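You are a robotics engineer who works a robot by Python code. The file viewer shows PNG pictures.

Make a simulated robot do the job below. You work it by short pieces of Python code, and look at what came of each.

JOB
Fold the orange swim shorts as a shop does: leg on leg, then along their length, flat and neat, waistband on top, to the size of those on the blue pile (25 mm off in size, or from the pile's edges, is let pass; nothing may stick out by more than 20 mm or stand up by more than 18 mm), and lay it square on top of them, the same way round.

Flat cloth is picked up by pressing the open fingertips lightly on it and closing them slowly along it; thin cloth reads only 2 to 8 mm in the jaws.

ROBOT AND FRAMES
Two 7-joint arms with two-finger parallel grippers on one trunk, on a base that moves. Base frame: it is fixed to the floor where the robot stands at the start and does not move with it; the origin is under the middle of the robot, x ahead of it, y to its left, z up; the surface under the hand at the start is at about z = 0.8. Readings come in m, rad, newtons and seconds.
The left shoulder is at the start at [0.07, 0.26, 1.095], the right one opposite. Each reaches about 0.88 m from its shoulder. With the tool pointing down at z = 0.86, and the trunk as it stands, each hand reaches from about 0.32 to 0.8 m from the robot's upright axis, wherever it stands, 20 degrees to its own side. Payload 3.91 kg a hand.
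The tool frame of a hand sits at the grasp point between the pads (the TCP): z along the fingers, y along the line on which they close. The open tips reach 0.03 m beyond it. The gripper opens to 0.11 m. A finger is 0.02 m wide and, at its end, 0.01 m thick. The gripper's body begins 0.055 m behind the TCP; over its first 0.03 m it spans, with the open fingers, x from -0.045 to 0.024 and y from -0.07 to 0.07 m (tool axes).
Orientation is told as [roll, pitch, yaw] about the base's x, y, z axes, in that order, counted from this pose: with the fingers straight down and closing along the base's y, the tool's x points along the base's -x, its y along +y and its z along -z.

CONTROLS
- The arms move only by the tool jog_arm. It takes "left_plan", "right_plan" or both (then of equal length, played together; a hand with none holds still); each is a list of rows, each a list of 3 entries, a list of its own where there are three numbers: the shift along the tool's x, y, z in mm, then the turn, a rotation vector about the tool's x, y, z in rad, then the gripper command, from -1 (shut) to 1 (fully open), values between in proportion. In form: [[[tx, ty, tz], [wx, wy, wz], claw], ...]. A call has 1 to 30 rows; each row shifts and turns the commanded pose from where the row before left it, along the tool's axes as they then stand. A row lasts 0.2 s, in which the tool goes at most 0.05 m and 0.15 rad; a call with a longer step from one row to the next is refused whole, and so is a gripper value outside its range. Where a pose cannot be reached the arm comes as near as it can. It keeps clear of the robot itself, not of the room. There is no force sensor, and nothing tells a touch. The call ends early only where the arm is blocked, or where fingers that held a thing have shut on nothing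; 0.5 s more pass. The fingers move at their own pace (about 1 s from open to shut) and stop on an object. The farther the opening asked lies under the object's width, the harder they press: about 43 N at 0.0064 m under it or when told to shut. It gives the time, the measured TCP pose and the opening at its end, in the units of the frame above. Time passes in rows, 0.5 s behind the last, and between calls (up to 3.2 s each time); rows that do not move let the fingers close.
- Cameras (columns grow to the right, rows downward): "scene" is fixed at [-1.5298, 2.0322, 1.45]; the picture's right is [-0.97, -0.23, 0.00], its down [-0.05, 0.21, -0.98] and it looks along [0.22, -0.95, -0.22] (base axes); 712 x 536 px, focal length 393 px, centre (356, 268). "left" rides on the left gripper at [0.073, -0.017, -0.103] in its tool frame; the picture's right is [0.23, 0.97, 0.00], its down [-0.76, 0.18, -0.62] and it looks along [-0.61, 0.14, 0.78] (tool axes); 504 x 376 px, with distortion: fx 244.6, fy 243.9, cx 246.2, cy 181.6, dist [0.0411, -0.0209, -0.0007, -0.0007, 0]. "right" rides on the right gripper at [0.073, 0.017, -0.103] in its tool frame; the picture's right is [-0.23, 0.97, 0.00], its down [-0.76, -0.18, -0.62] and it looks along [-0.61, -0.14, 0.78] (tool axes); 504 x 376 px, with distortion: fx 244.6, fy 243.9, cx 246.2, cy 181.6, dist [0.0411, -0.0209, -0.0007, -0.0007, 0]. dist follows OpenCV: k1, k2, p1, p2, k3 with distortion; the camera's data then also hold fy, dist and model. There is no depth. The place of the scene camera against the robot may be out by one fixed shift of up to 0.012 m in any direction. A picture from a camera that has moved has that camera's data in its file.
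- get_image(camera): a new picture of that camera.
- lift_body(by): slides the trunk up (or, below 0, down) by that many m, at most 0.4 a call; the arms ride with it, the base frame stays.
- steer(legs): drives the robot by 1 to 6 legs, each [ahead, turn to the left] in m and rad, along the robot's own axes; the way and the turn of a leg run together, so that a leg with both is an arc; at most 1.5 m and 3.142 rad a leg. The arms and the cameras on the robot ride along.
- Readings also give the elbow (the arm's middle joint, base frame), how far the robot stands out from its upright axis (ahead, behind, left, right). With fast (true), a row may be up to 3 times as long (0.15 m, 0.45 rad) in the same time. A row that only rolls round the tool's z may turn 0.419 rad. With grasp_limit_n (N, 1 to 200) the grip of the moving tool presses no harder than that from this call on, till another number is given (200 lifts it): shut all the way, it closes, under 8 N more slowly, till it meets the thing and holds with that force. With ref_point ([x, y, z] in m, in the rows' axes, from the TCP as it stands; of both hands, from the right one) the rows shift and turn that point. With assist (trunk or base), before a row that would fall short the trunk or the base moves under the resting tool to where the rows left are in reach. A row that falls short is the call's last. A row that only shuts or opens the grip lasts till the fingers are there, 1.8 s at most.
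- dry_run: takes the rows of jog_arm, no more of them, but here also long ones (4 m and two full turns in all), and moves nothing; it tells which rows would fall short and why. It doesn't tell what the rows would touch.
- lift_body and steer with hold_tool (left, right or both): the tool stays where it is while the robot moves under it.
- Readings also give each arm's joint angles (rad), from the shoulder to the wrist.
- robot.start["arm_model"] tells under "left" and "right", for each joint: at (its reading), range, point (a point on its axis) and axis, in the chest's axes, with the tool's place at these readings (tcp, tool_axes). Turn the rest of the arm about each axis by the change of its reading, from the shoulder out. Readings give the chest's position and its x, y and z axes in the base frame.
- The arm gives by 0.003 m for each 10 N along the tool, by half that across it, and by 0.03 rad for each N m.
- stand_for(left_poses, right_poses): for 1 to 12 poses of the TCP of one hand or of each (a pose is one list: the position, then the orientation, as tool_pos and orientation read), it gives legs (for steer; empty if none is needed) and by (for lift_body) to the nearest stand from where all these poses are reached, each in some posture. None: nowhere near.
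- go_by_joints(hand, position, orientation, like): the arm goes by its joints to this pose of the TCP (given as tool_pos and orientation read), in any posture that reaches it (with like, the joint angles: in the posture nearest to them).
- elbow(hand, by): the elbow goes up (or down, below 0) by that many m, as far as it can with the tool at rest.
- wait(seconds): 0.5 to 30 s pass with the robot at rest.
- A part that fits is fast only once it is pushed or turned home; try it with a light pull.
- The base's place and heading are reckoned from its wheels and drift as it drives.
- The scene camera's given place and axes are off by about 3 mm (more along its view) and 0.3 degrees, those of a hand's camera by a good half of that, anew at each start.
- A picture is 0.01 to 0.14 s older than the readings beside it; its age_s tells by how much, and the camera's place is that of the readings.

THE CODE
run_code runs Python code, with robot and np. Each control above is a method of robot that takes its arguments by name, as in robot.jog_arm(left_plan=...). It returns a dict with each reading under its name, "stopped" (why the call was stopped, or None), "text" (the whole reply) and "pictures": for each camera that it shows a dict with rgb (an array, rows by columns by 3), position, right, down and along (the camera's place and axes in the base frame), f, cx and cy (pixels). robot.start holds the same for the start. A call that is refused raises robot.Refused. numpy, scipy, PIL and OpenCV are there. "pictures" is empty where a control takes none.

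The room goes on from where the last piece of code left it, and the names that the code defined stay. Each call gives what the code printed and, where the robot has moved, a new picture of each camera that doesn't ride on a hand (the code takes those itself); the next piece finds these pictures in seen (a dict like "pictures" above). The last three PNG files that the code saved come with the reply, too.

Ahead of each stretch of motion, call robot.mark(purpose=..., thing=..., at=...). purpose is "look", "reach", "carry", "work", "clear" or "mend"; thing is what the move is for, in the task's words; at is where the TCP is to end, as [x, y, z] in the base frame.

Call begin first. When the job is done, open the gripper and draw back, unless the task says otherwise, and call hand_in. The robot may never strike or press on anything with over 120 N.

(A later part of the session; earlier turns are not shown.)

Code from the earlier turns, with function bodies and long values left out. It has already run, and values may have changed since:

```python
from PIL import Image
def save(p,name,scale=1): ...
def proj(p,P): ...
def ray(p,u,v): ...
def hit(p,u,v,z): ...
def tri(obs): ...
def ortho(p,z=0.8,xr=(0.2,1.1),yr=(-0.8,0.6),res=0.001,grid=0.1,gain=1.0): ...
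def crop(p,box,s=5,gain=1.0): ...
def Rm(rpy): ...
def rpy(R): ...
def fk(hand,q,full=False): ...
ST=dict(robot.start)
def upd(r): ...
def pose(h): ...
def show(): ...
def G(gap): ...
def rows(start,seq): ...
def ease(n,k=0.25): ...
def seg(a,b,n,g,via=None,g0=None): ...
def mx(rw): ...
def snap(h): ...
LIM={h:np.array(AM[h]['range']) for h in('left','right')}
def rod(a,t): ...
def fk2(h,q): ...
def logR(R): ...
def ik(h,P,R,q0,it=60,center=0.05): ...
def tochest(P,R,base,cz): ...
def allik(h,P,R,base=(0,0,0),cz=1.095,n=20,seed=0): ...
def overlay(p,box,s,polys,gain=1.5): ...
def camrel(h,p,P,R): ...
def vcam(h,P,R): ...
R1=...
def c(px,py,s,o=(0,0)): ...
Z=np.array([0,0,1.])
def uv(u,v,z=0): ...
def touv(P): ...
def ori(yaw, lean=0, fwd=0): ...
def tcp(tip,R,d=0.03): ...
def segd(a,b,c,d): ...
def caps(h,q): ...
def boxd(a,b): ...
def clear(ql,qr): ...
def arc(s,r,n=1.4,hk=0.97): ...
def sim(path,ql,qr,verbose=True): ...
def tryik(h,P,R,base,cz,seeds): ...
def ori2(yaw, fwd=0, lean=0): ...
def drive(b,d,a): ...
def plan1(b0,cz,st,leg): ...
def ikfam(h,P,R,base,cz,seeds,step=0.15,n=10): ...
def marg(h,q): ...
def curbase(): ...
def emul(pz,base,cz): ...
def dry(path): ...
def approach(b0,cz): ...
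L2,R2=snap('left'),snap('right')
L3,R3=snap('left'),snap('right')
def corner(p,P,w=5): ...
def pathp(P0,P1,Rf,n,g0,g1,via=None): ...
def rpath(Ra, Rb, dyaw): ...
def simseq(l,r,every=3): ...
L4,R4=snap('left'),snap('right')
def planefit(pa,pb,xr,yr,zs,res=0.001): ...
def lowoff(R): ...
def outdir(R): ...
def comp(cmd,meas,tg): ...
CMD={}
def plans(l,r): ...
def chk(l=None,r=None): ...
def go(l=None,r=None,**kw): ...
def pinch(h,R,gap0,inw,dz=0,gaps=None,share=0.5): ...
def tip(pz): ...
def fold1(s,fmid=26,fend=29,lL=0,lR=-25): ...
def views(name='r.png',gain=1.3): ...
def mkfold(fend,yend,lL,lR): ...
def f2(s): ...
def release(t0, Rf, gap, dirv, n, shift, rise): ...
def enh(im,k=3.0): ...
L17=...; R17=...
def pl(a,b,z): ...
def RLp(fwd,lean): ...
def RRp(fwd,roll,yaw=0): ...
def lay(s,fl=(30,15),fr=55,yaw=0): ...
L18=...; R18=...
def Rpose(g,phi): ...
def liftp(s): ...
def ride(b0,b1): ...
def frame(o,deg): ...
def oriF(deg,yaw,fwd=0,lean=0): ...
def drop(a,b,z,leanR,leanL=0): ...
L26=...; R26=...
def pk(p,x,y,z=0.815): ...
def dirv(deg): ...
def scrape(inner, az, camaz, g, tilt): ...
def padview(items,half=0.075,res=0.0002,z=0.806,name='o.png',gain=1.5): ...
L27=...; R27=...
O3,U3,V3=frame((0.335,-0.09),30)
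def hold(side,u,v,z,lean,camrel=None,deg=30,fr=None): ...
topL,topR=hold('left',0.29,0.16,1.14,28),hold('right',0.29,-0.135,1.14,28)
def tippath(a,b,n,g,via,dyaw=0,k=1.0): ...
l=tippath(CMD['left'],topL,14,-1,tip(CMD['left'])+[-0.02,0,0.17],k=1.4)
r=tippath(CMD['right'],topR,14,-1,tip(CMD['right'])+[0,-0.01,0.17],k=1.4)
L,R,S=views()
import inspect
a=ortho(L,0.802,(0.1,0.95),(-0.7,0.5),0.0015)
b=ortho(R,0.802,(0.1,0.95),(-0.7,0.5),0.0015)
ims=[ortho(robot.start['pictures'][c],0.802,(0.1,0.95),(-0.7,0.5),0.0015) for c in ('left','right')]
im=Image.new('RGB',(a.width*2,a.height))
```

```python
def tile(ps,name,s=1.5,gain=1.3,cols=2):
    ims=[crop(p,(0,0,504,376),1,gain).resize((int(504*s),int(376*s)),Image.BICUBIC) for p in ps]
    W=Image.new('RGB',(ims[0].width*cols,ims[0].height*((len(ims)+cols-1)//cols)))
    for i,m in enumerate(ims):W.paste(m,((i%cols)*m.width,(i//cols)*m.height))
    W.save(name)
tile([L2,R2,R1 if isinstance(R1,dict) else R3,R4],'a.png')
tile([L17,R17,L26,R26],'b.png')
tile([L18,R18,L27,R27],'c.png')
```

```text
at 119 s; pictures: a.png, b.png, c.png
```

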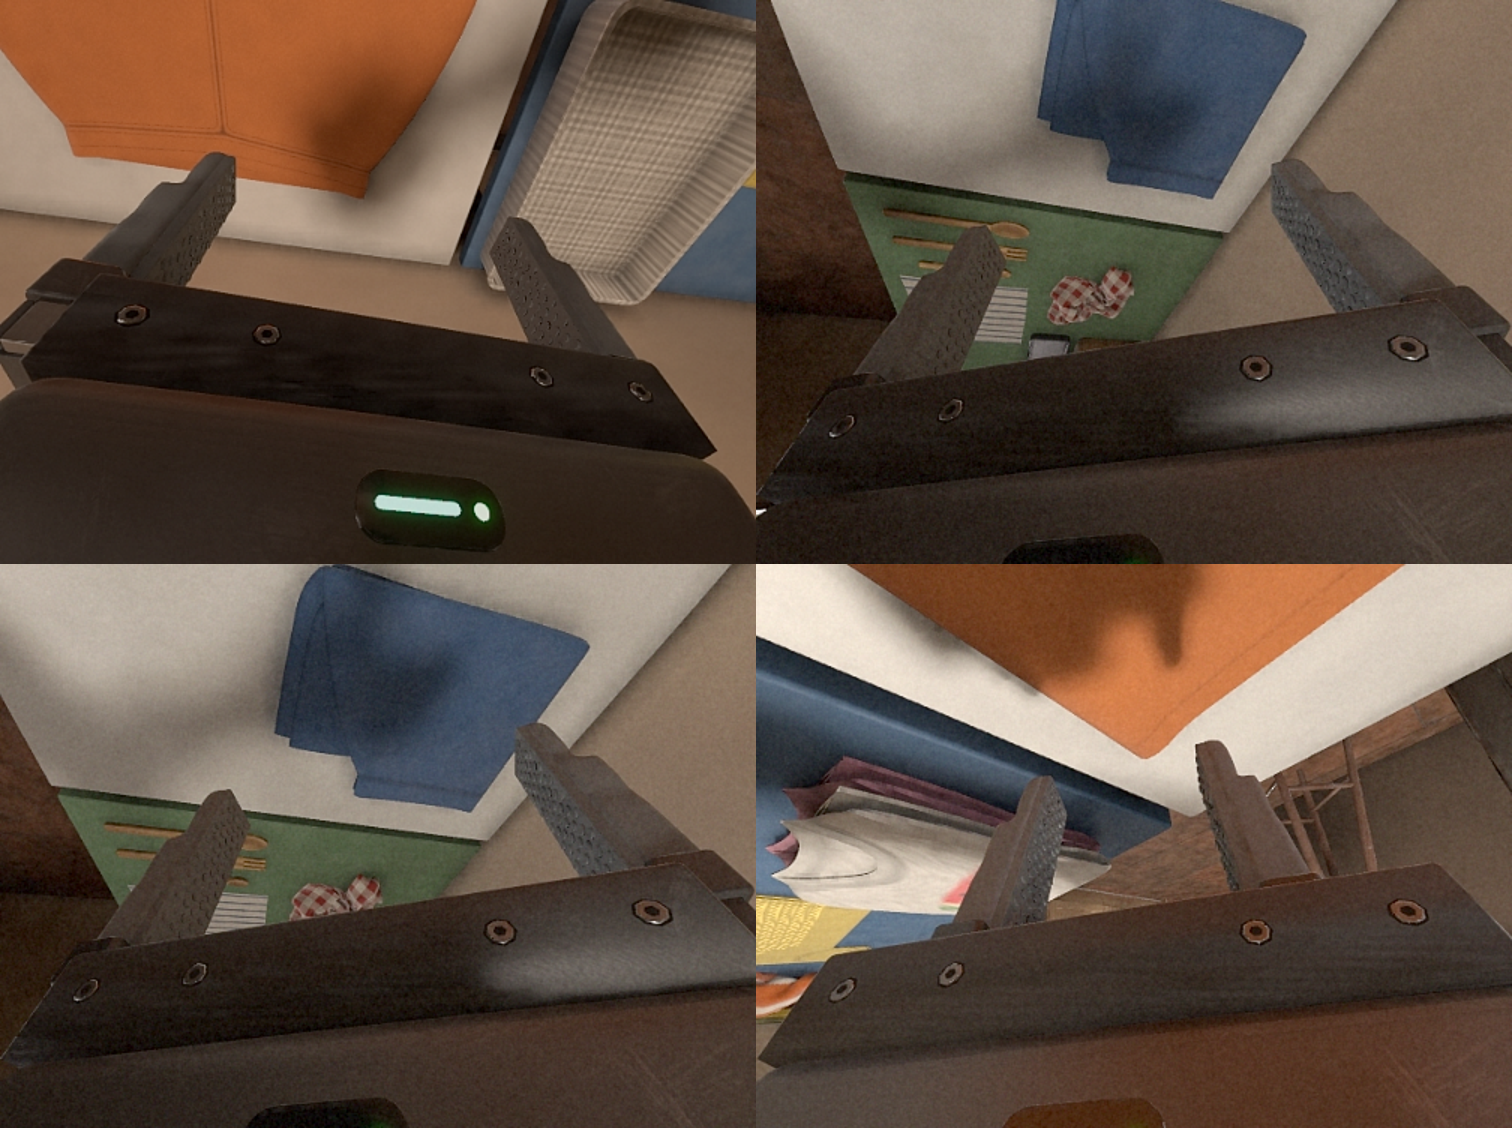

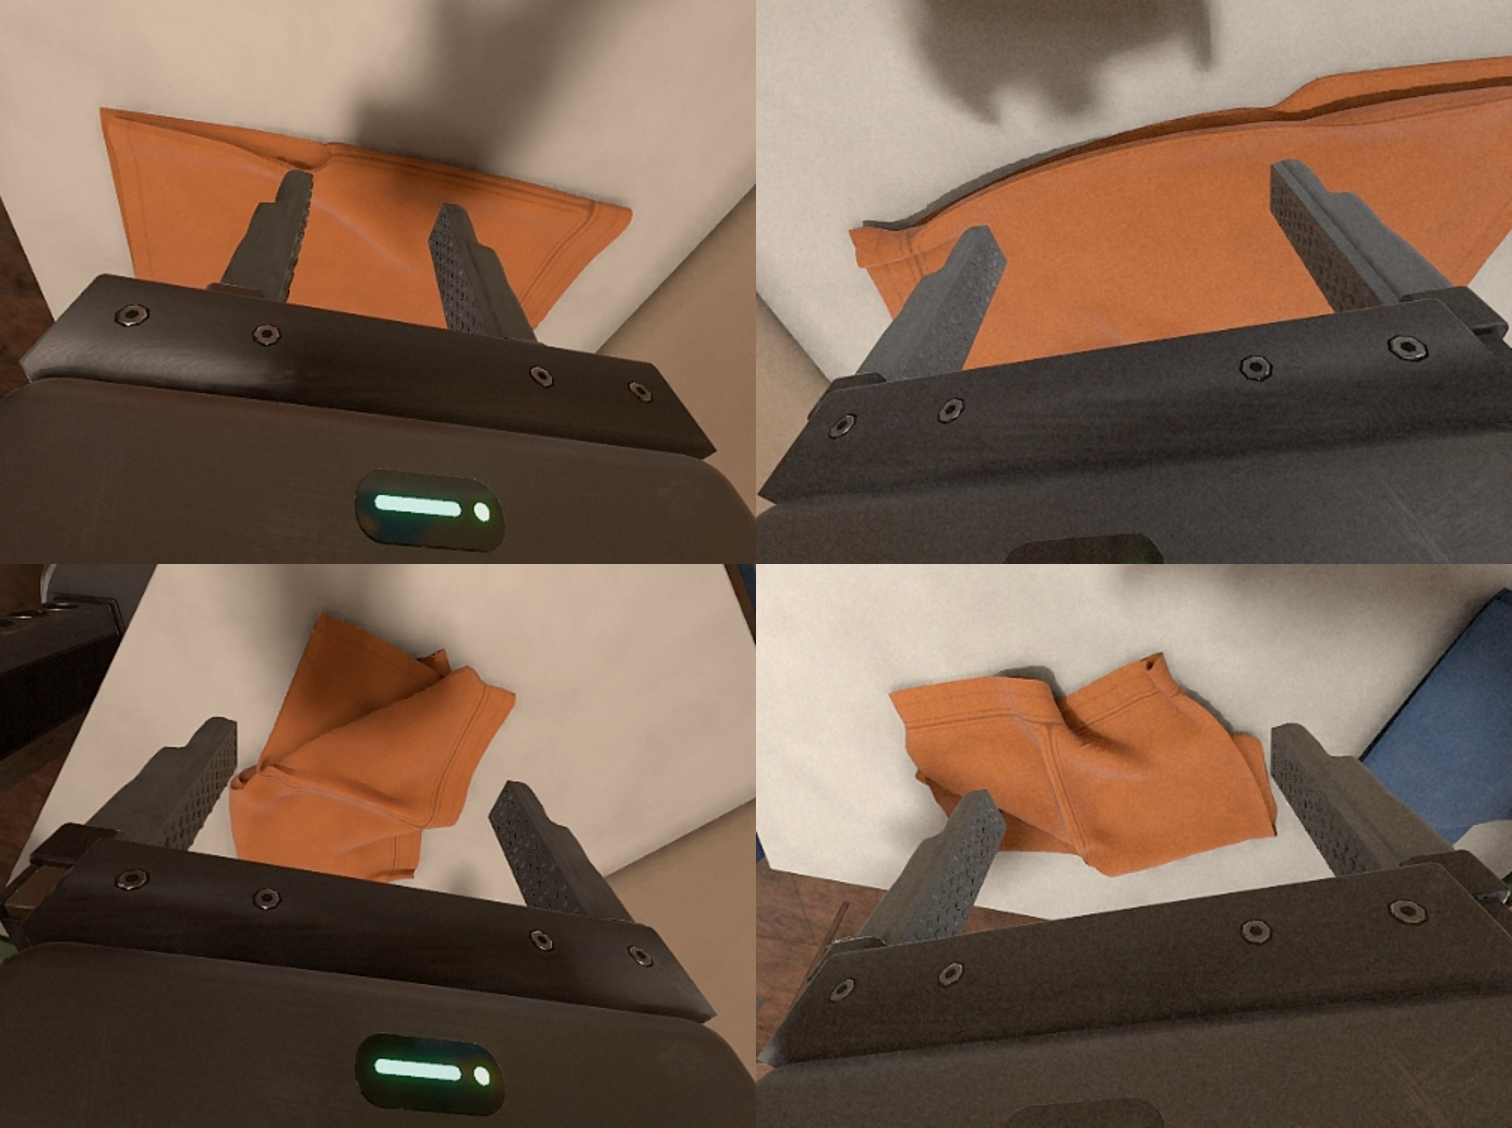

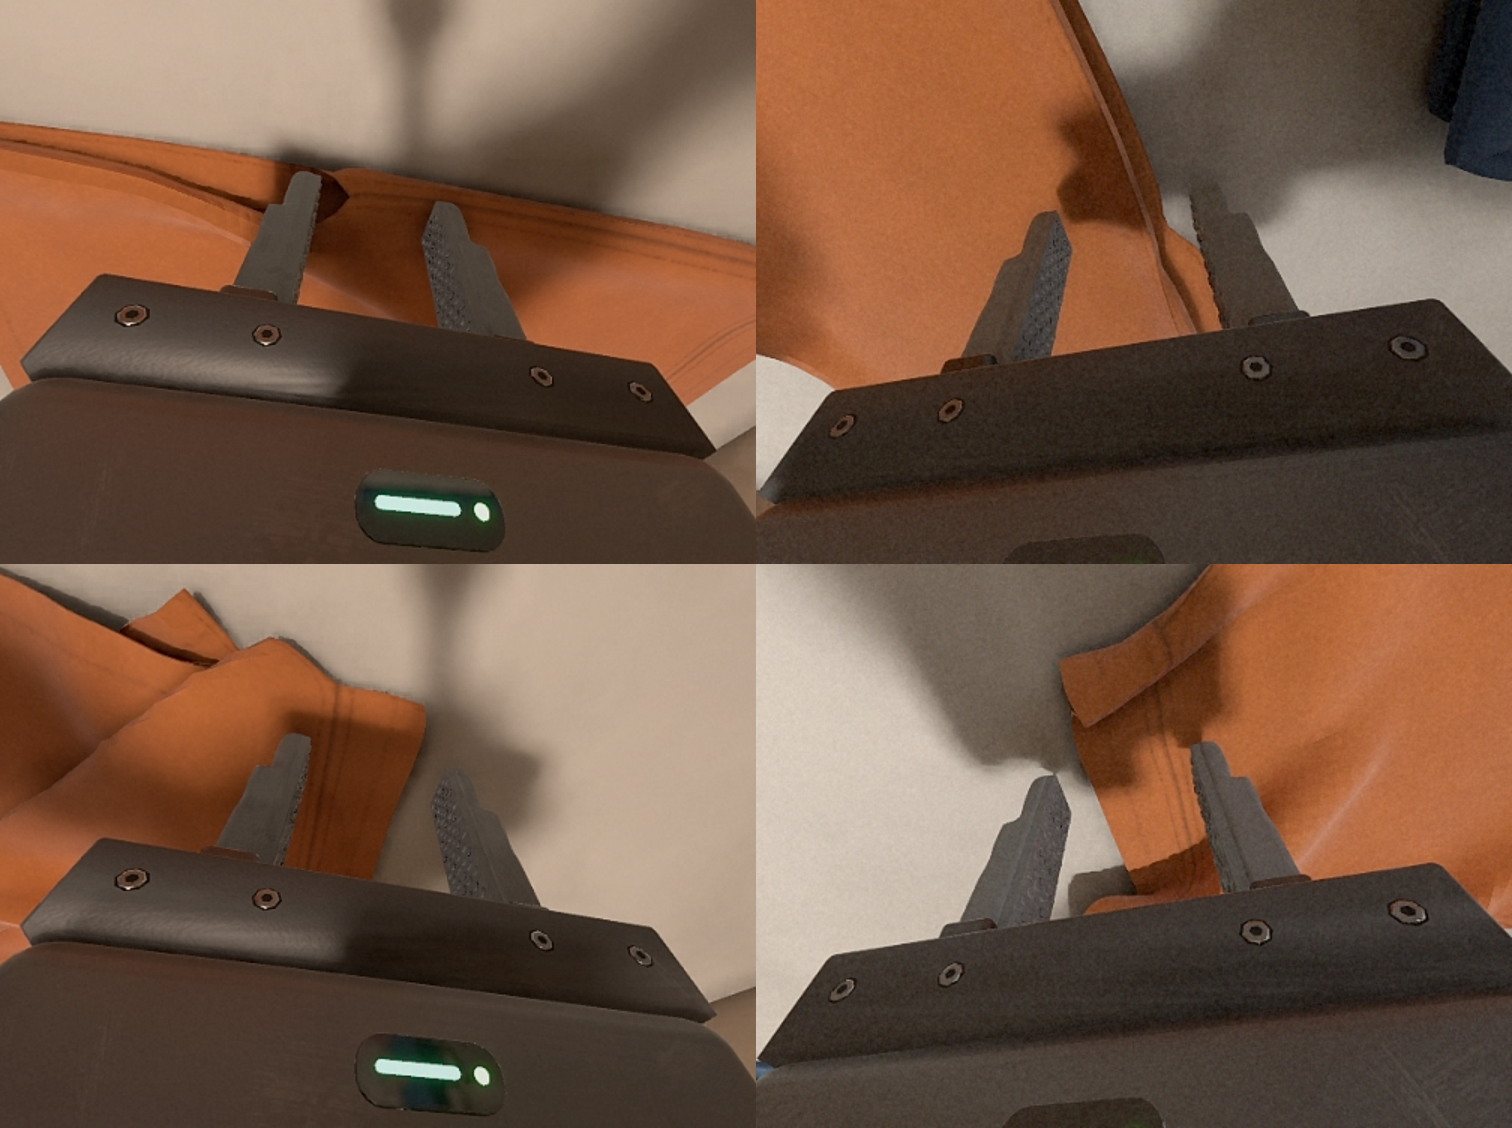

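```python
def vert(t,camaz,leanaz=0,lean=0):
    # tip t, camera toward camaz; lean>0: the fingers point toward leanaz
    x=dirv(camaz);R=np.column_stack([x,np.cross(-Z,x),-Z]);R=rod(dirv(leanaz+90),-np.radians(lean))@R
    return tcp(np.array(t,float),R),R
def pair(c,beta,ll,lr,wl=0.16,wr=0.135):
    c=np.array(c,float);v=dirv(beta+90)
    return vert(c+wl*v,beta+90,beta,ll),vert(c-wr*v,beta-90,beta,lr)
c0=O3+0.29*U3+1.14*Z
print(c0,pair(c0,30,28,28)[0][0],CMD['left'][0],np.linalg.norm(logR(pair(c0,30,28,28)[1][1]@CMD['right'][1].T)))
b=curbase();ql,qr=ST['left_joint angles'],ST['right_joint angles']
print(LIM['left'].T,LIM['right'].T)
for cz in (1.3,1.2):
    print(cz)
    K=[(c0,30,28,28),((0.55,0.03,1.29),38,20,20),((0.47,-0.12,1.30),50,5,10),((0.40,-0.265,1.27),60,-5,0),((0.43,-0.21,1.2),60,-5,0),((0.52,-0.06,1.02),60,0,5),((0.61,0.10,0.815),60,5,20)]
    sim([('%d'%i,b,cz,*pair(*k)) for i,k in enumerate(K)],ql,qr)
```

```text
[0.586 0.055 1.14 ] [0.494 0.187 1.166] [0.494 0.187 1.166] 0.0
[[-1.152 -0.401 -2.566  0.035 -1.466 -2.007 -3.002]
 [ 2.967  2.566  2.566  2.513  1.466  2.007  3.002]] [[-1.152 -0.401 -2.566  0.035 -1.466 -2.007 -3.002]
 [ 2.967  2.566  2.566  2.513  1.466  2.007  3.002]]
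1.3
0 L 0.000 0.00 [ 1.9   0.35 -1.85  1.34 -1.13 -0.    0.78] R 0.000 0.00 [ 2.05  0.17 -2.02  1.58 -1.23 -0.02  1.62] arm 0.199 chest 0.249
1 L 0.000 0.00 [ 2.3   0.25 -2.06  1.32 -1.25  0.47  0.97] R 0.000 0.00 [ 2.35  0.14 -2.07  1.4  -1.25  0.49  1.31] arm 0.170 chest 0.233
2 L 0.000 0.00 [ 2.53  0.26 -1.95  1.84 -1.22  0.77  1.66] R 0.000 0.00 [ 2.52  0.4  -2.    1.86 -1.25  0.65  1.3 ] arm 0.192 chest 0.218
3 L 0.000 0.00 [ 2.42  0.24 -1.48  2.24 -1.07  0.85  2.57] R 0.000 0.00 [ 2.57  0.63 -1.87  2.27 -1.28  0.81  1.34] arm 0.203 chest 0.060
4 L 0.000 0.00 [ 2.29  0.26 -1.69  2.23 -1.09  0.64  2.39] R 0.000 0.00 [ 2.36  0.54 -1.96  2.17 -1.23  0.58  1.3 ] arm 0.204 chest 0.119
5 L 0.000 0.00 [ 1.87  0.26 -2.    1.79 -1.17  0.21  1.81] R 0.000 0.00 [ 1.83  0.32 -2.01  1.54 -1.17  0.19  0.93] arm 0.195 chest 0.265
6 L 0.000 0.00 [ 1.33 -0.08 -2.28  0.39 -0.97  0.43  1.02] R 0.015 0.03 [ 1.31 -0.15 -2.55  0.35 -0.5   0.47  0.82] arm 0.174 chest 0.225
1.2
0 L 0.000 0.00 [ 2.09  0.29 -1.91  1.22 -1.18  0.22  0.76] R 0.000 0.00 [ 2.25  0.14 -2.05  1.49 -1.25  0.21  1.54] arm 0.187 chest 0.236
1 L 0.000 0.00 [ 2.46  0.07 -2.29  0.99 -1.29  0.83  0.76] R 0.000 0.00 [ 2.51 -0.01 -2.26  1.09 -1.29  0.82  1.08] arm 0.131 chest 0.214
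2 L 0.000 0.00 [ 2.75  0.12 -2.15  1.55 -1.28  1.08  1.37] R 0.000 0.00 [ 2.72  0.26 -2.17  1.57 -1.31  0.94  1.03] arm 0.154 chest 0.234
3 L 0.000 0.00 [ 2.64  0.25 -1.53  1.99 -1.19  1.13  2.31] R 0.000 0.00 [ 2.83  0.51 -2.04  2.   -1.38  1.05  1.03] arm 0.181 chest 0.091
4 L 0.000 0.00 [ 2.5   0.28 -1.67  2.05 -1.16  0.93  2.23] R 0.000 0.00 [ 2.6   0.48 -2.02  1.98 -1.29  0.84  1.12] arm 0.191 chest 0.120
5 L 0.000 0.00 [ 2.1   0.26 -2.    1.8  -1.18  0.44  1.81] R 0.000 0.00 [ 2.05  0.3  -2.06  1.55 -1.19  0.4   0.94] arm 0.190 chest 0.246
6 L 0.000 0.00 [ 1.54  0.08 -2.02  0.75 -1.18  0.22  1.04] R 0.000 0.00 [ 1.46 -0.11 -2.13  0.38 -0.89  0.32  0.44] arm 0.178 chest 0.242
at 119 s; pictures: none, as the robot has not moved
```

```python
b=curbase()
seedl=np.array([1.54,0.08,-2.02,0.75,-1.18,0.22,1.04]);seedr=np.array([1.6,0.4,-2.0,1.8,-1.0,0,1.5])
for cz in (1.2,):
  for hd in (43,25,12):
    print(cz,hd);bb=(b[0],b[1],np.radians(hd))
    P=[('pinch',vert((0.622,0.118,0.802),60),vert((0.425,-0.225,0.802),240)),
       ('up',vert((0.60,0.10,1.0),65),vert((0.43,-0.28,0.98),245)),
       ('top',vert((0.50,-0.05,1.16),85),vert((0.46,-0.46,1.14),265)),
       ('touch',vert((0.45,-0.15,1.12),95),vert((0.47,-0.56,1.10),275)),
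       ('end',vert((0.74,-0.13,0.81),95),vert((0.75,-0.545,0.84),275))]
    sim([(n,bb,cz,l,r) for n,l,r in P],seedl,seedr)
```

```text
1.2 43
pinch L 0.074 0.21 [ 1.46 -0.33 -2.55  0.26 -0.84  0.97 -0.14] R 0.018 0.06 [ 1.35  0.26 -1.71  2.01 -1.45 -0.24  2.98] arm 0.104 chest 0.164
up L 0.044 0.09 [ 1.78 -0.37 -2.55  0.32 -1.24  1.11 -0.35] R 0.033 0.14 [ 2.45  0.14 -2.55  2.41 -0.4   0.18  2.98] arm 0.177 chest 0.117
top L 0.000 0.00 [ 2.35 -0.19 -2.18  1.18 -1.17  0.99  0.49] R 0.050 0.08 [ 2.95  0.77 -2.17  2.49 -1.06  0.98  2.52] arm 0.232 chest 0.094
touch L 0.000 0.00 [ 2.34 -0.12 -1.88  1.62 -1.12  0.74  1.12] R 0.095 0.17 [ 2.95  1.05 -2.28  2.49 -1.45  0.96  1.93] arm 0.252 chest 0.167
end L 0.232 0.29 [ 1.65 -0.38 -2.39  0.9  -0.99  0.82  0.81] R 0.000 0.00 [ 1.67  1.35 -1.94  1.84 -1.3  -0.05  1.14] arm 0.252 chest 0.216
1.2 25
pinch L 0.000 0.00 [ 1.51  0.03 -2.54  0.44 -0.93  0.8  -0.23] R 0.000 0.00 [ 1.52 -0.13 -1.9   1.79 -1.27 -0.12  2.87] arm 0.123 chest 0.156
up L 0.000 0.00 [ 1.92  0.18 -2.27  0.87 -1.3   0.67 -0.22] R 0.002 0.01 [ 1.83  0.04 -1.56  2.14 -1.45  0.23  2.98] arm 0.216 chest 0.122
top L 0.000 0.00 [ 2.41  0.26 -2.12  1.62 -1.24  0.79  0.74] R 0.000 0.00 [ 2.47  0.6  -1.66  2.48 -1.17  0.78  2.53] arm 0.252 chest 0.088
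touch L 0.000 0.00 [ 2.35  0.24 -1.89  1.96 -1.15  0.65  1.39] R 0.037 0.06 [ 2.95  0.63 -2.55  2.49 -0.82  0.72  1.94] arm 0.252 chest 0.128
end L 0.034 0.09 [ 1.5  -0.38 -2.55  0.38 -0.9   0.77  0.78] R 0.000 0.00 [ 1.68  0.8  -2.02  1.57 -1.21  0.08  1.11] arm 0.252 chest 0.214
1.2 12
pinch L 0.000 0.00 [ 1.54  0.57 -1.99  0.95 -1.19  0.23 -0.3 ] R 0.000 0.00 [ 1.5  -0.35 -1.88  1.54 -1.29 -0.06  2.63] arm 0.177 chest 0.148
up L 0.000 0.00 [ 2.02  0.62 -2.19  1.3  -1.34  0.44 -0.03] R 0.000 0.00 [ 2.01 -0.19 -1.75  1.94 -1.16  0.31  2.79] arm 0.195 chest 0.123
top L 0.000 0.00 [ 2.51  0.56 -2.16  1.88 -1.33  0.72  0.88] R 0.000 0.00 [ 2.42  0.37 -1.7   2.27 -1.15  0.71  2.3 ] arm 0.252 chest 0.119
touch L 0.000 0.00 [ 2.4   0.5  -1.9   2.2  -1.21  0.64  1.57] R 0.000 0.00 [ 2.41  0.64 -1.8   2.49 -1.19  0.63  2.02] arm 0.252 chest 0.113
end L 0.000 0.00 [ 1.53 -0.14 -2.5   0.48 -0.98  0.76  0.76] R 0.000 0.00 [ 1.64  0.42 -2.01  1.26 -1.2   0.18  0.98] arm 0.252 chest 0.243
at 119 s; pictures: none, as the robot has not moved
```

```python
from scipy.interpolate import CubicSpline
def spl(ts,vals,n):
    vals=np.array(vals,float);cs=CubicSpline(ts,vals,bc_type='clamped');return cs(np.linspace(ts[0],ts[-1],n+1)[1:])
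def pairrows(A):
    l=[];r=[]
    for a in A:
        pl_,pr_=pair(a[:3],a[3],a[4],a[5]);l.append((*pl_,-1));r.append((*pr_,-1))
    return l,r
A1=spl([0,6,12,18],[[*c0,30,28,28],[0.565,0.025,1.268,35,22,22],[0.465,-0.14,1.29,51,6,10],[0.405,-0.25,1.275,60,-3,2]],18)
l1,r1_=pairrows(A1)
A2=spl([0,4,9,16],[[0.405,-0.25,1.275,60,-3,2],[0.425,-0.215,1.215,60,-3,2],[0.51,-0.068,1.055,60,0,8],[0.612,0.108,0.915,60,8,24]],16)
l2,r2_=pairrows(A2)
print(A1[:,2].round(3),A2[:,2].round(3))
print(mx(rows(CMD['left'],l1+l2)),mx(rows(CMD['right'],r1_+r2_)))
simseq(l1+l2,r1_+r2_,4)
chk(l1,r1_);chk((l1+l2)[1::2][:-1]+l2[-1:],(r1_+r2_)[1::2][:-1]+r2_[-1:])
P,R=r2_[-1][:2];print('right cam',P+R@[0.073,0.017,-0.103],tip((P,R)))
```

```text
[1.147 1.164 1.189 1.217 1.245 1.268 1.284 1.293 1.297 1.297 1.294 1.29  1.286 1.282 1.279 1.277 1.276 1.275] [1.271 1.258 1.239 1.215 1.187 1.155 1.122 1.088 1.055 1.023 0.994 0.968 0.946 0.929 0.919 0.915]
(np.float64(52.2212635044385), np.float64(0.07076997173943197)) (np.float64(51.891685393712166), np.float64(0.062065972964257955))
 0 L 0.000 0.00 [ 1.91  0.34 -1.85  1.33 -1.14  0.01  0.79] R 0.000 0.00 [ 2.07  0.17 -2.02  1.58 -1.23  0.    1.61] arm 0.198 chest 0.249
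 4 L 0.000 0.00 [ 2.16  0.27 -1.97  1.29 -1.21  0.3   0.88] R 0.000 0.00 [ 2.27  0.17 -2.05  1.49 -1.24  0.3   1.46] arm 0.182 chest 0.239
 8 L 0.000 0.00 [ 2.43  0.23 -2.05  1.59 -1.24  0.59  1.3 ] R 0.000 0.00 [ 2.45  0.3  -2.04  1.67 -1.24  0.53  1.34] arm 0.179 chest 0.242
12 L 0.000 0.00 [ 2.52  0.27 -1.8   2.02 -1.19  0.77  1.97] R 0.000 0.00 [ 2.53  0.5  -1.95  2.03 -1.26  0.66  1.32] arm 0.204 chest 0.162
16 L 0.000 0.00 [ 2.45  0.26 -1.53  2.22 -1.11  0.84  2.48] R 0.000 0.00 [ 2.57  0.61 -1.88  2.22 -1.28  0.77  1.33] arm 0.203 chest 0.074
20 L 0.000 0.00 [ 2.38  0.25 -1.6   2.25 -1.09  0.74  2.47] R 0.000 0.00 [ 2.47  0.59 -1.91  2.23 -1.25  0.66  1.34] arm 0.204 chest 0.091
24 L 0.000 0.00 [ 2.13  0.26 -1.89  2.11 -1.14  0.41  2.13] R 0.000 0.00 [ 2.12  0.45 -2.    1.96 -1.19  0.32  1.19] arm 0.205 chest 0.193
28 L 0.000 0.00 [ 1.79  0.25 -2.02  1.54 -1.19  0.17  1.57] R 0.000 0.00 [ 1.7   0.26 -1.92  1.31 -1.13  0.03  0.78] arm 0.201 chest 0.280
32 L 0.000 0.00 [ 1.54  0.13 -1.95  0.85 -1.19  0.11  1.07] R 0.000 0.00 [ 1.43 -0.   -1.78  0.53 -0.95 -0.01  0.29] arm 0.205 chest 0.251
33 L 0.000 0.00 [ 1.51  0.11 -1.89  0.77 -1.21  0.07  1.  ] R 0.000 0.00 [ 1.4  -0.04 -1.72  0.41 -0.95 -0.02  0.19] arm 0.208 chest 0.246
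every row is in reach
every row is in reach
right cam [ 0.757 -0.056  1.03 ] [0.729 0.041 0.915]
at 119 s; pictures: scene
```

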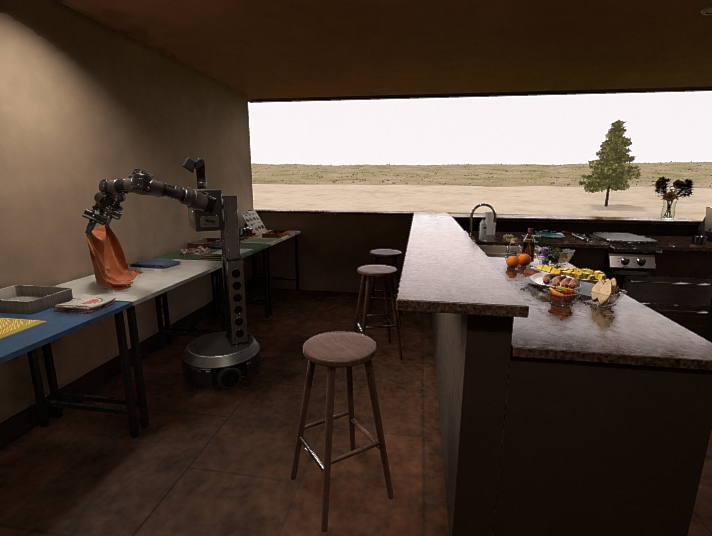

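```python
A2=spl([0,4,9,16],[[0.405,-0.25,1.275,60,-3,2],[0.425,-0.215,1.215,60,-3,2],[0.51,-0.068,1.055,60,0,8],[0.612,0.108,0.915,60,8,24]],18)
l2,r2_=pairrows(A2)
robot.mark(purpose='mend',thing='orange swim shorts',at=[float(v) for v in l2[-1][0]-0.1*Z])
go(l1,r1_)
S30=snap('scene')
if not ST['stopped']:
    go(l2,r2_)
L31,R31,S31=views();show()
crop(S30,(40,130,260,320),5,1.4).save('a.png')
```

```text
left meas-cmd mm [ 0.179  0.24  -0.859] rot [ 0.009  0.001 -0.005]
right meas-cmd mm [-0.99   0.907 -0.082] rot [ 0.002 -0.001 -0.009]
left meas-cmd mm [0.152 0.216 0.392] rot [-0.001  0.005 -0.005]
right meas-cmd mm [ 1.188 -0.733  0.294] rot [-0.003  0.002 -0.005]
left [0.4715, 0.1846, 0.9451] [0.136, 0.004, -0.529] gap 0.0041 q [1.609, 0.087, -2.231, 0.888, -1.005, 0.298, 1.213] el [0.239, 0.087, 1.296]
right [0.724, 0.0292, 0.9427] [-0.415, 0.0, 2.613] gap 0.0041 q [1.504, -0.063, -2.244, 0.571, -0.726, 0.283, 0.635] el [0.562, -0.269, 1.255]
base [0.0953, -0.4151, 0.757] chest [0.0933, -0.4157, 1.2999] t 127.5 stopped None
at 128 s; pictures: scene, r.png, s.png, a.png
```

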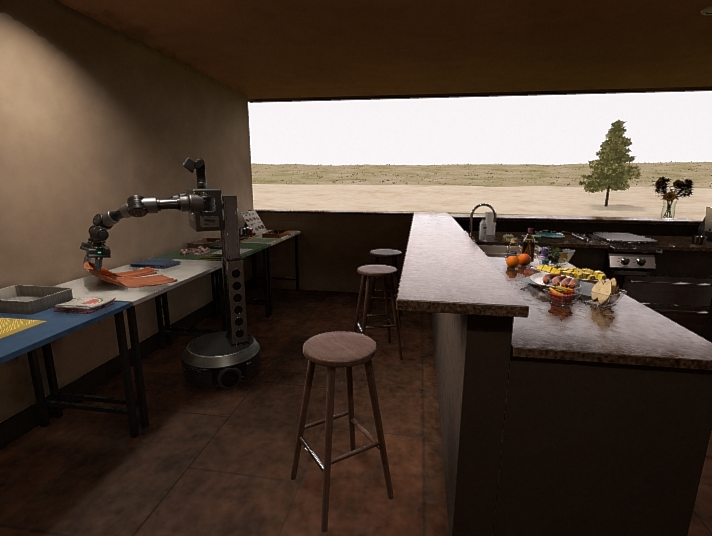

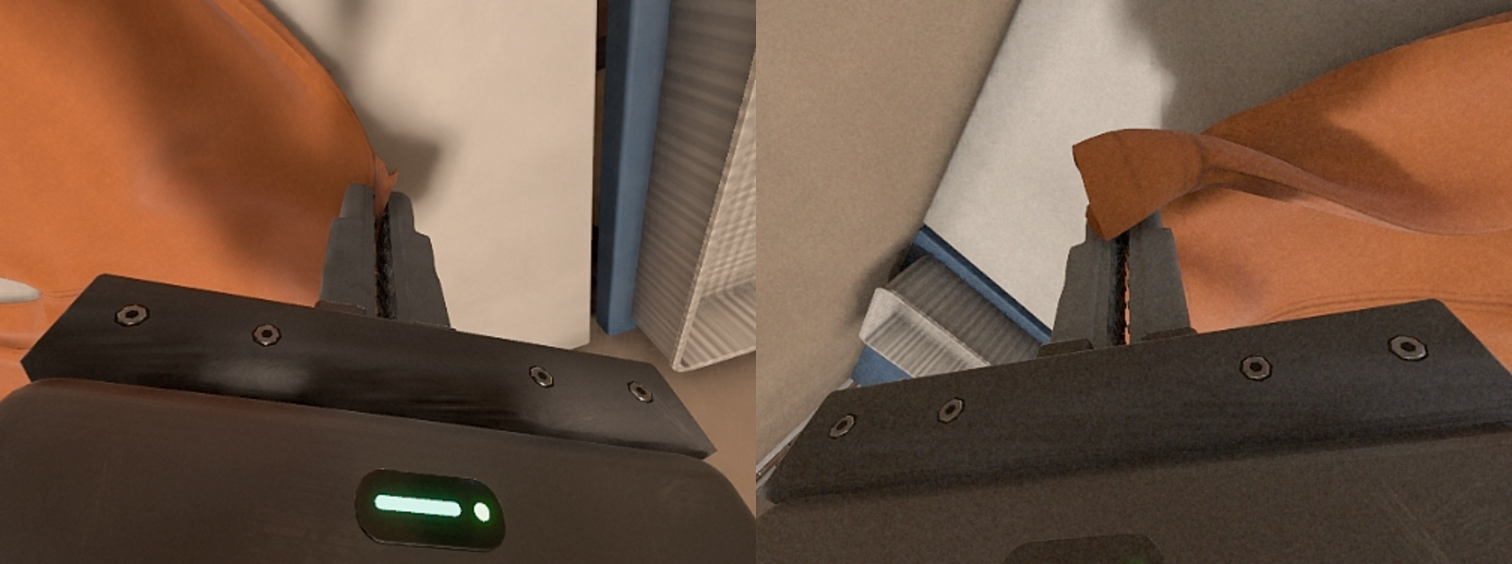

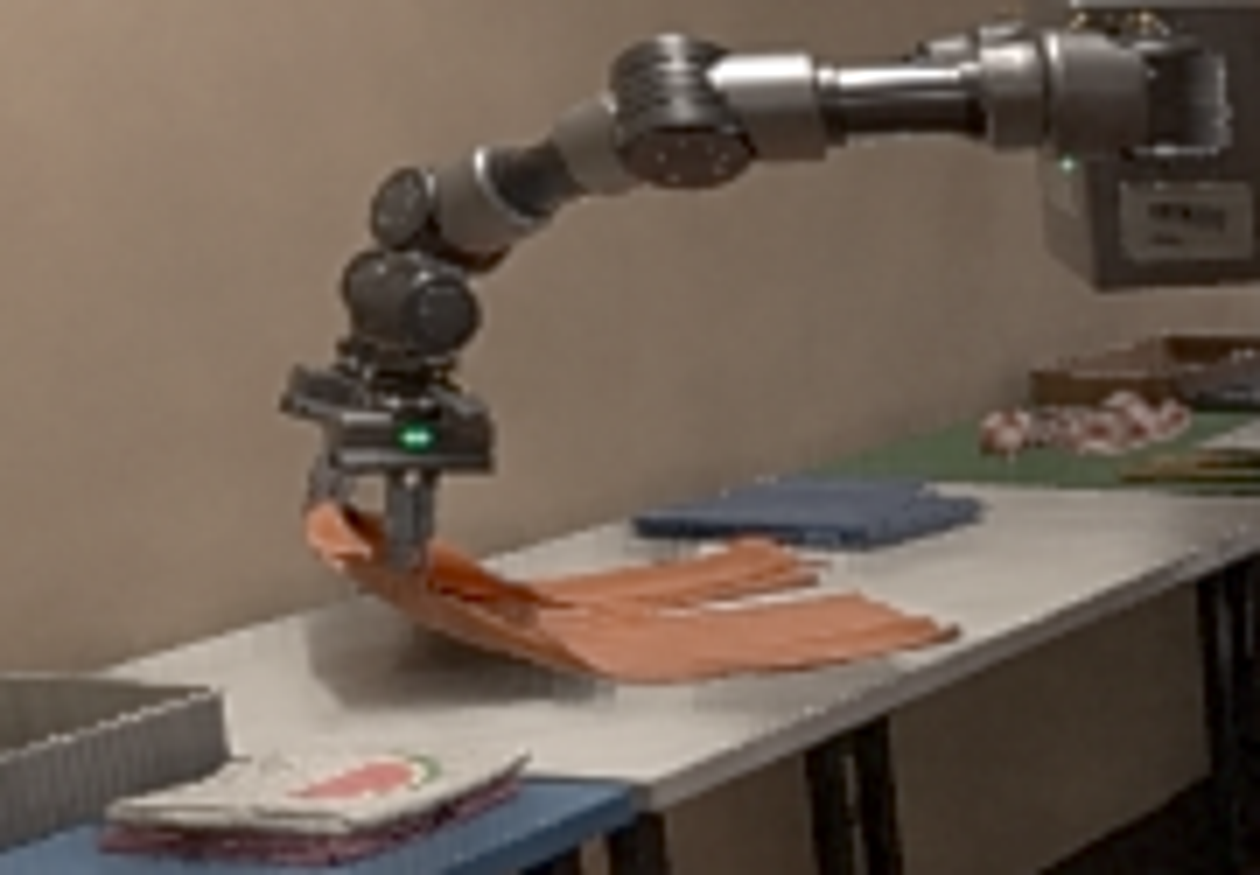

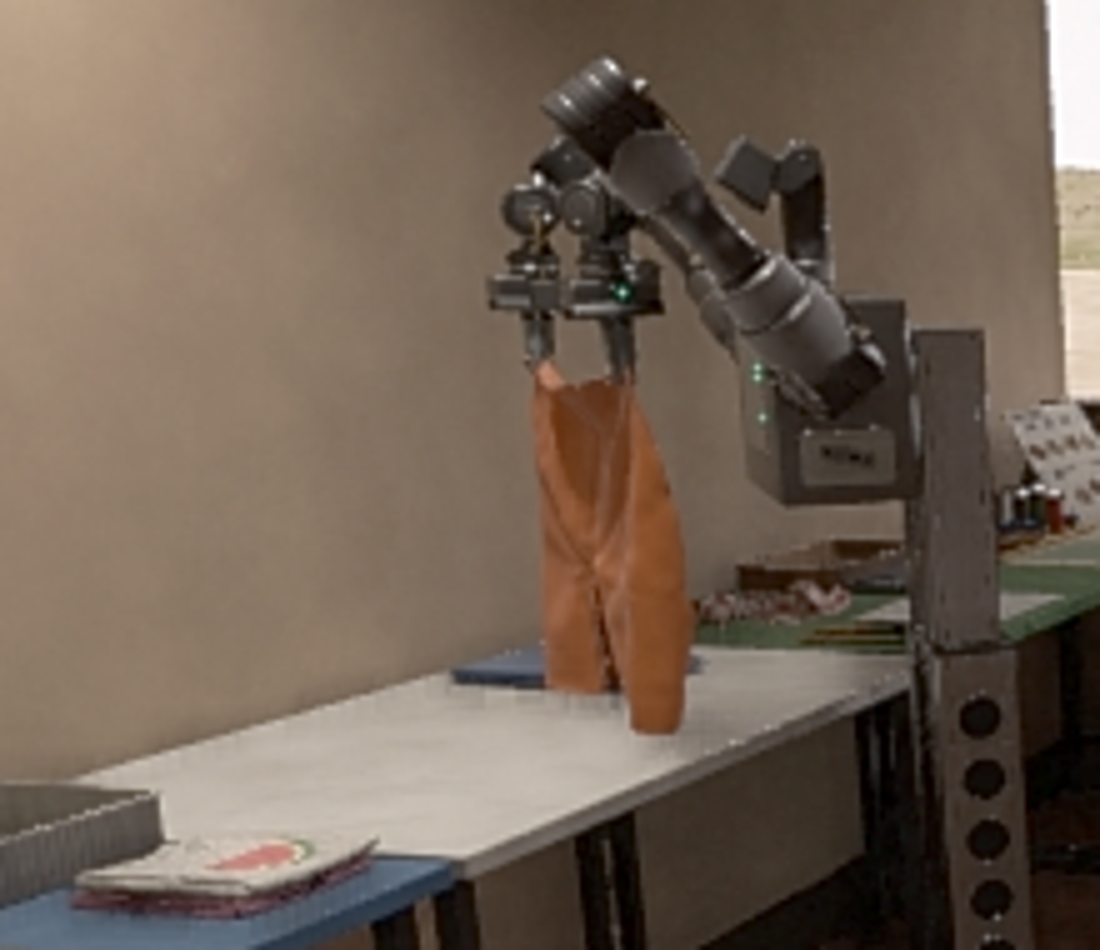

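```python
robot.mark(purpose='mend',thing='orange swim shorts',at=[float(v) for v in CMD['left'][0]-0.103*Z])
upd(robot.lift_body(by=-0.103))
for h in CMD:CMD[h]=(CMD[h][0]-0.103*Z,CMD[h][1]);print(h,tip(pose(h)),tip(CMD[h]))
d60=dirv(60)
tl,tr=tip(CMD['left']),tip(CMD['right'])
RfL=lambda s: vert(tl,150,60,8+8*s)[1]
RfR=lambda s: vert(tr,-30,60,24+11*s)[1]
l=release(tl,RfL,0.05,d60,5,0.02,0.004);r=release(tr,RfR,0.05,d60,5,0.02,0.004)
hl=vert((0.565,0.125,0.99),95,60,15);hr=vert((0.50,-0.17,1.0),-75,60,5)
l+=tippath(l[-1],hl,13,G(0.065),tip(l[-1])+np.array([0.01,0.015,0.15]),dyaw=np.radians(-55))
r+=tippath(r[-1],hr,13,G(0.085),tip(r[-1])+np.array([-0.03,-0.03,0.17]),dyaw=np.radians(-45))
print(mx(rows(CMD['left'],l)),mx(rows(CMD['right'],r)))
simseq(l,r,3)
if chk(l,r):
    robot.mark(purpose='clear',thing='orange swim shorts',at=[float(v) for v in hl[0]])
    go(l,r)
L32,R32,S32=views();show()
```

```text
left [0.473 0.188 0.814] [0.473 0.188 0.812]
right [0.729 0.04  0.814] [0.729 0.041 0.812]
(np.float64(23.873330957367468), np.float64(0.08642168825011463)) (np.float64(47.12791790435899), np.float64(0.08481981136503429))
 0 L 0.000 0.00 [ 1.52  0.11 -1.93  0.78 -1.18  0.08  1.01] R 0.000 0.00 [ 1.42 -0.02 -1.84  0.49 -0.87  0.03  0.31] arm 0.205 chest 0.249
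 3 L 0.000 0.00 [ 1.49  0.11 -1.82  0.71 -1.18 -0.06  0.92] R 0.000 0.00 [ 1.37  0.02 -1.62  0.52 -0.81 -0.16  0.15] arm 0.213 chest 0.251
 6 L 0.000 0.00 [ 1.53  0.11 -1.8   0.69 -1.22 -0.05  0.8 ] R 0.000 0.00 [ 1.4   0.04 -1.47  0.59 -0.93 -0.31  0.18] arm 0.204 chest 0.256
 9 L 0.000 0.00 [ 1.66  0.05 -1.92  0.66 -1.27  0.13  0.59] R 0.000 0.00 [ 1.57  0.06 -1.51  0.81 -1.28 -0.3   0.69] arm 0.165 chest 0.261
12 L 0.000 0.00 [ 1.76 -0.04 -2.05  0.66 -1.28  0.3   0.42] R 0.000 0.00 [ 1.89  0.12 -1.96  1.33 -1.22  0.14  1.43] arm 0.118 chest 0.249
15 L 0.000 0.00 [ 1.83 -0.13 -2.12  0.68 -1.27  0.38  0.28] R 0.000 0.00 [ 2.05  0.23 -1.96  1.85 -1.18  0.25  2.02] arm 0.115 chest 0.235
17 L 0.000 0.00 [ 1.84 -0.17 -2.13  0.69 -1.27  0.4   0.24] R 0.000 0.00 [ 2.08  0.27 -1.92  2.05 -1.16  0.25  2.26] arm 0.125 chest 0.217
every row is in reach
left meas-cmd mm [0.182 0.024 0.322] rot [ 0.005 -0.002 -0.003]
right meas-cmd mm [-0.493  0.964  0.614] rot [ 0.005 -0.002 -0.004]
left [0.5613, 0.1183, 1.0193] [0.155, 0.218, -1.47] gap 0.0651 q [1.894, -0.175, -2.283, 0.791, -1.134, 0.499, 0.37] el [0.288, -0.0, 1.296]
right [0.4982, -0.1713, 1.0305] [-0.065, -0.066, 1.831] gap 0.0848 q [2.035, 0.272, -1.861, 2.03, -1.216, 0.239, 2.244] el [0.618, -0.382, 1.357]
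base [0.0953, -0.4151, 0.757] chest [0.0927, -0.4156, 1.1977] t 134.1 stopped None
at 134 s; pictures: scene, r.png, s.png
```

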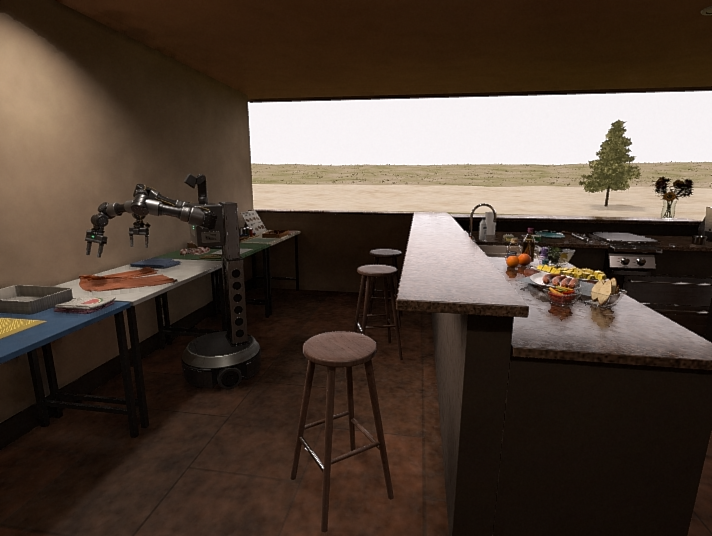

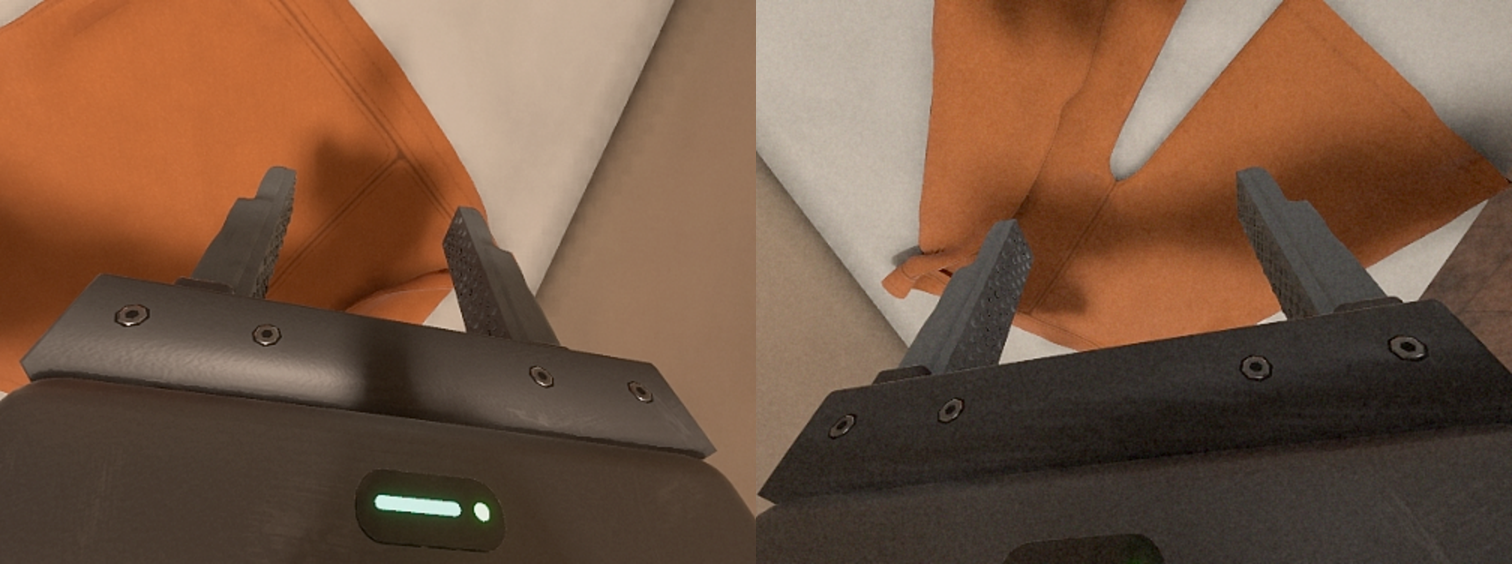

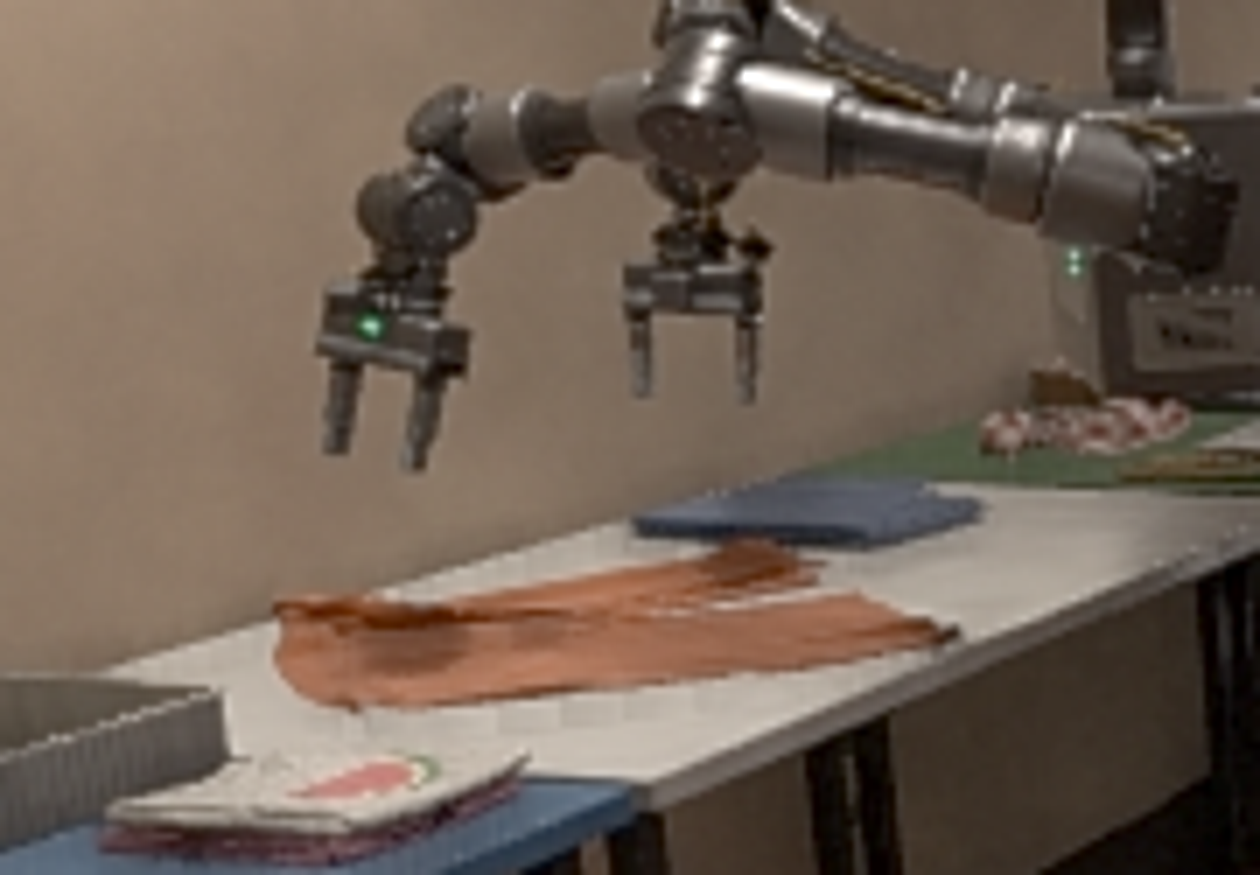

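```python
def duo(a,b,xr,yr,res,z=0.803,name='o.png',gain=1.4,grid=0.05):
    A,B=ortho(a,z,xr,yr,res,grid,gain),ortho(b,z,xr,yr,res,grid,gain)
    im=Image.new('RGB',(A.width*2,A.height));im.paste(A,(0,0));im.paste(B,(A.width,0));im.save(name)
duo(L32,R32,(0.1,0.9),(-0.45,0.35),0.001)
crop(R32,(60,0,330,240),5,1.6).save('a.png')
crop(L32,(180,120,380,240),6,1.6).save('b.png')
```

```text
at 134 s; pictures: o.png, a.png, b.png
```

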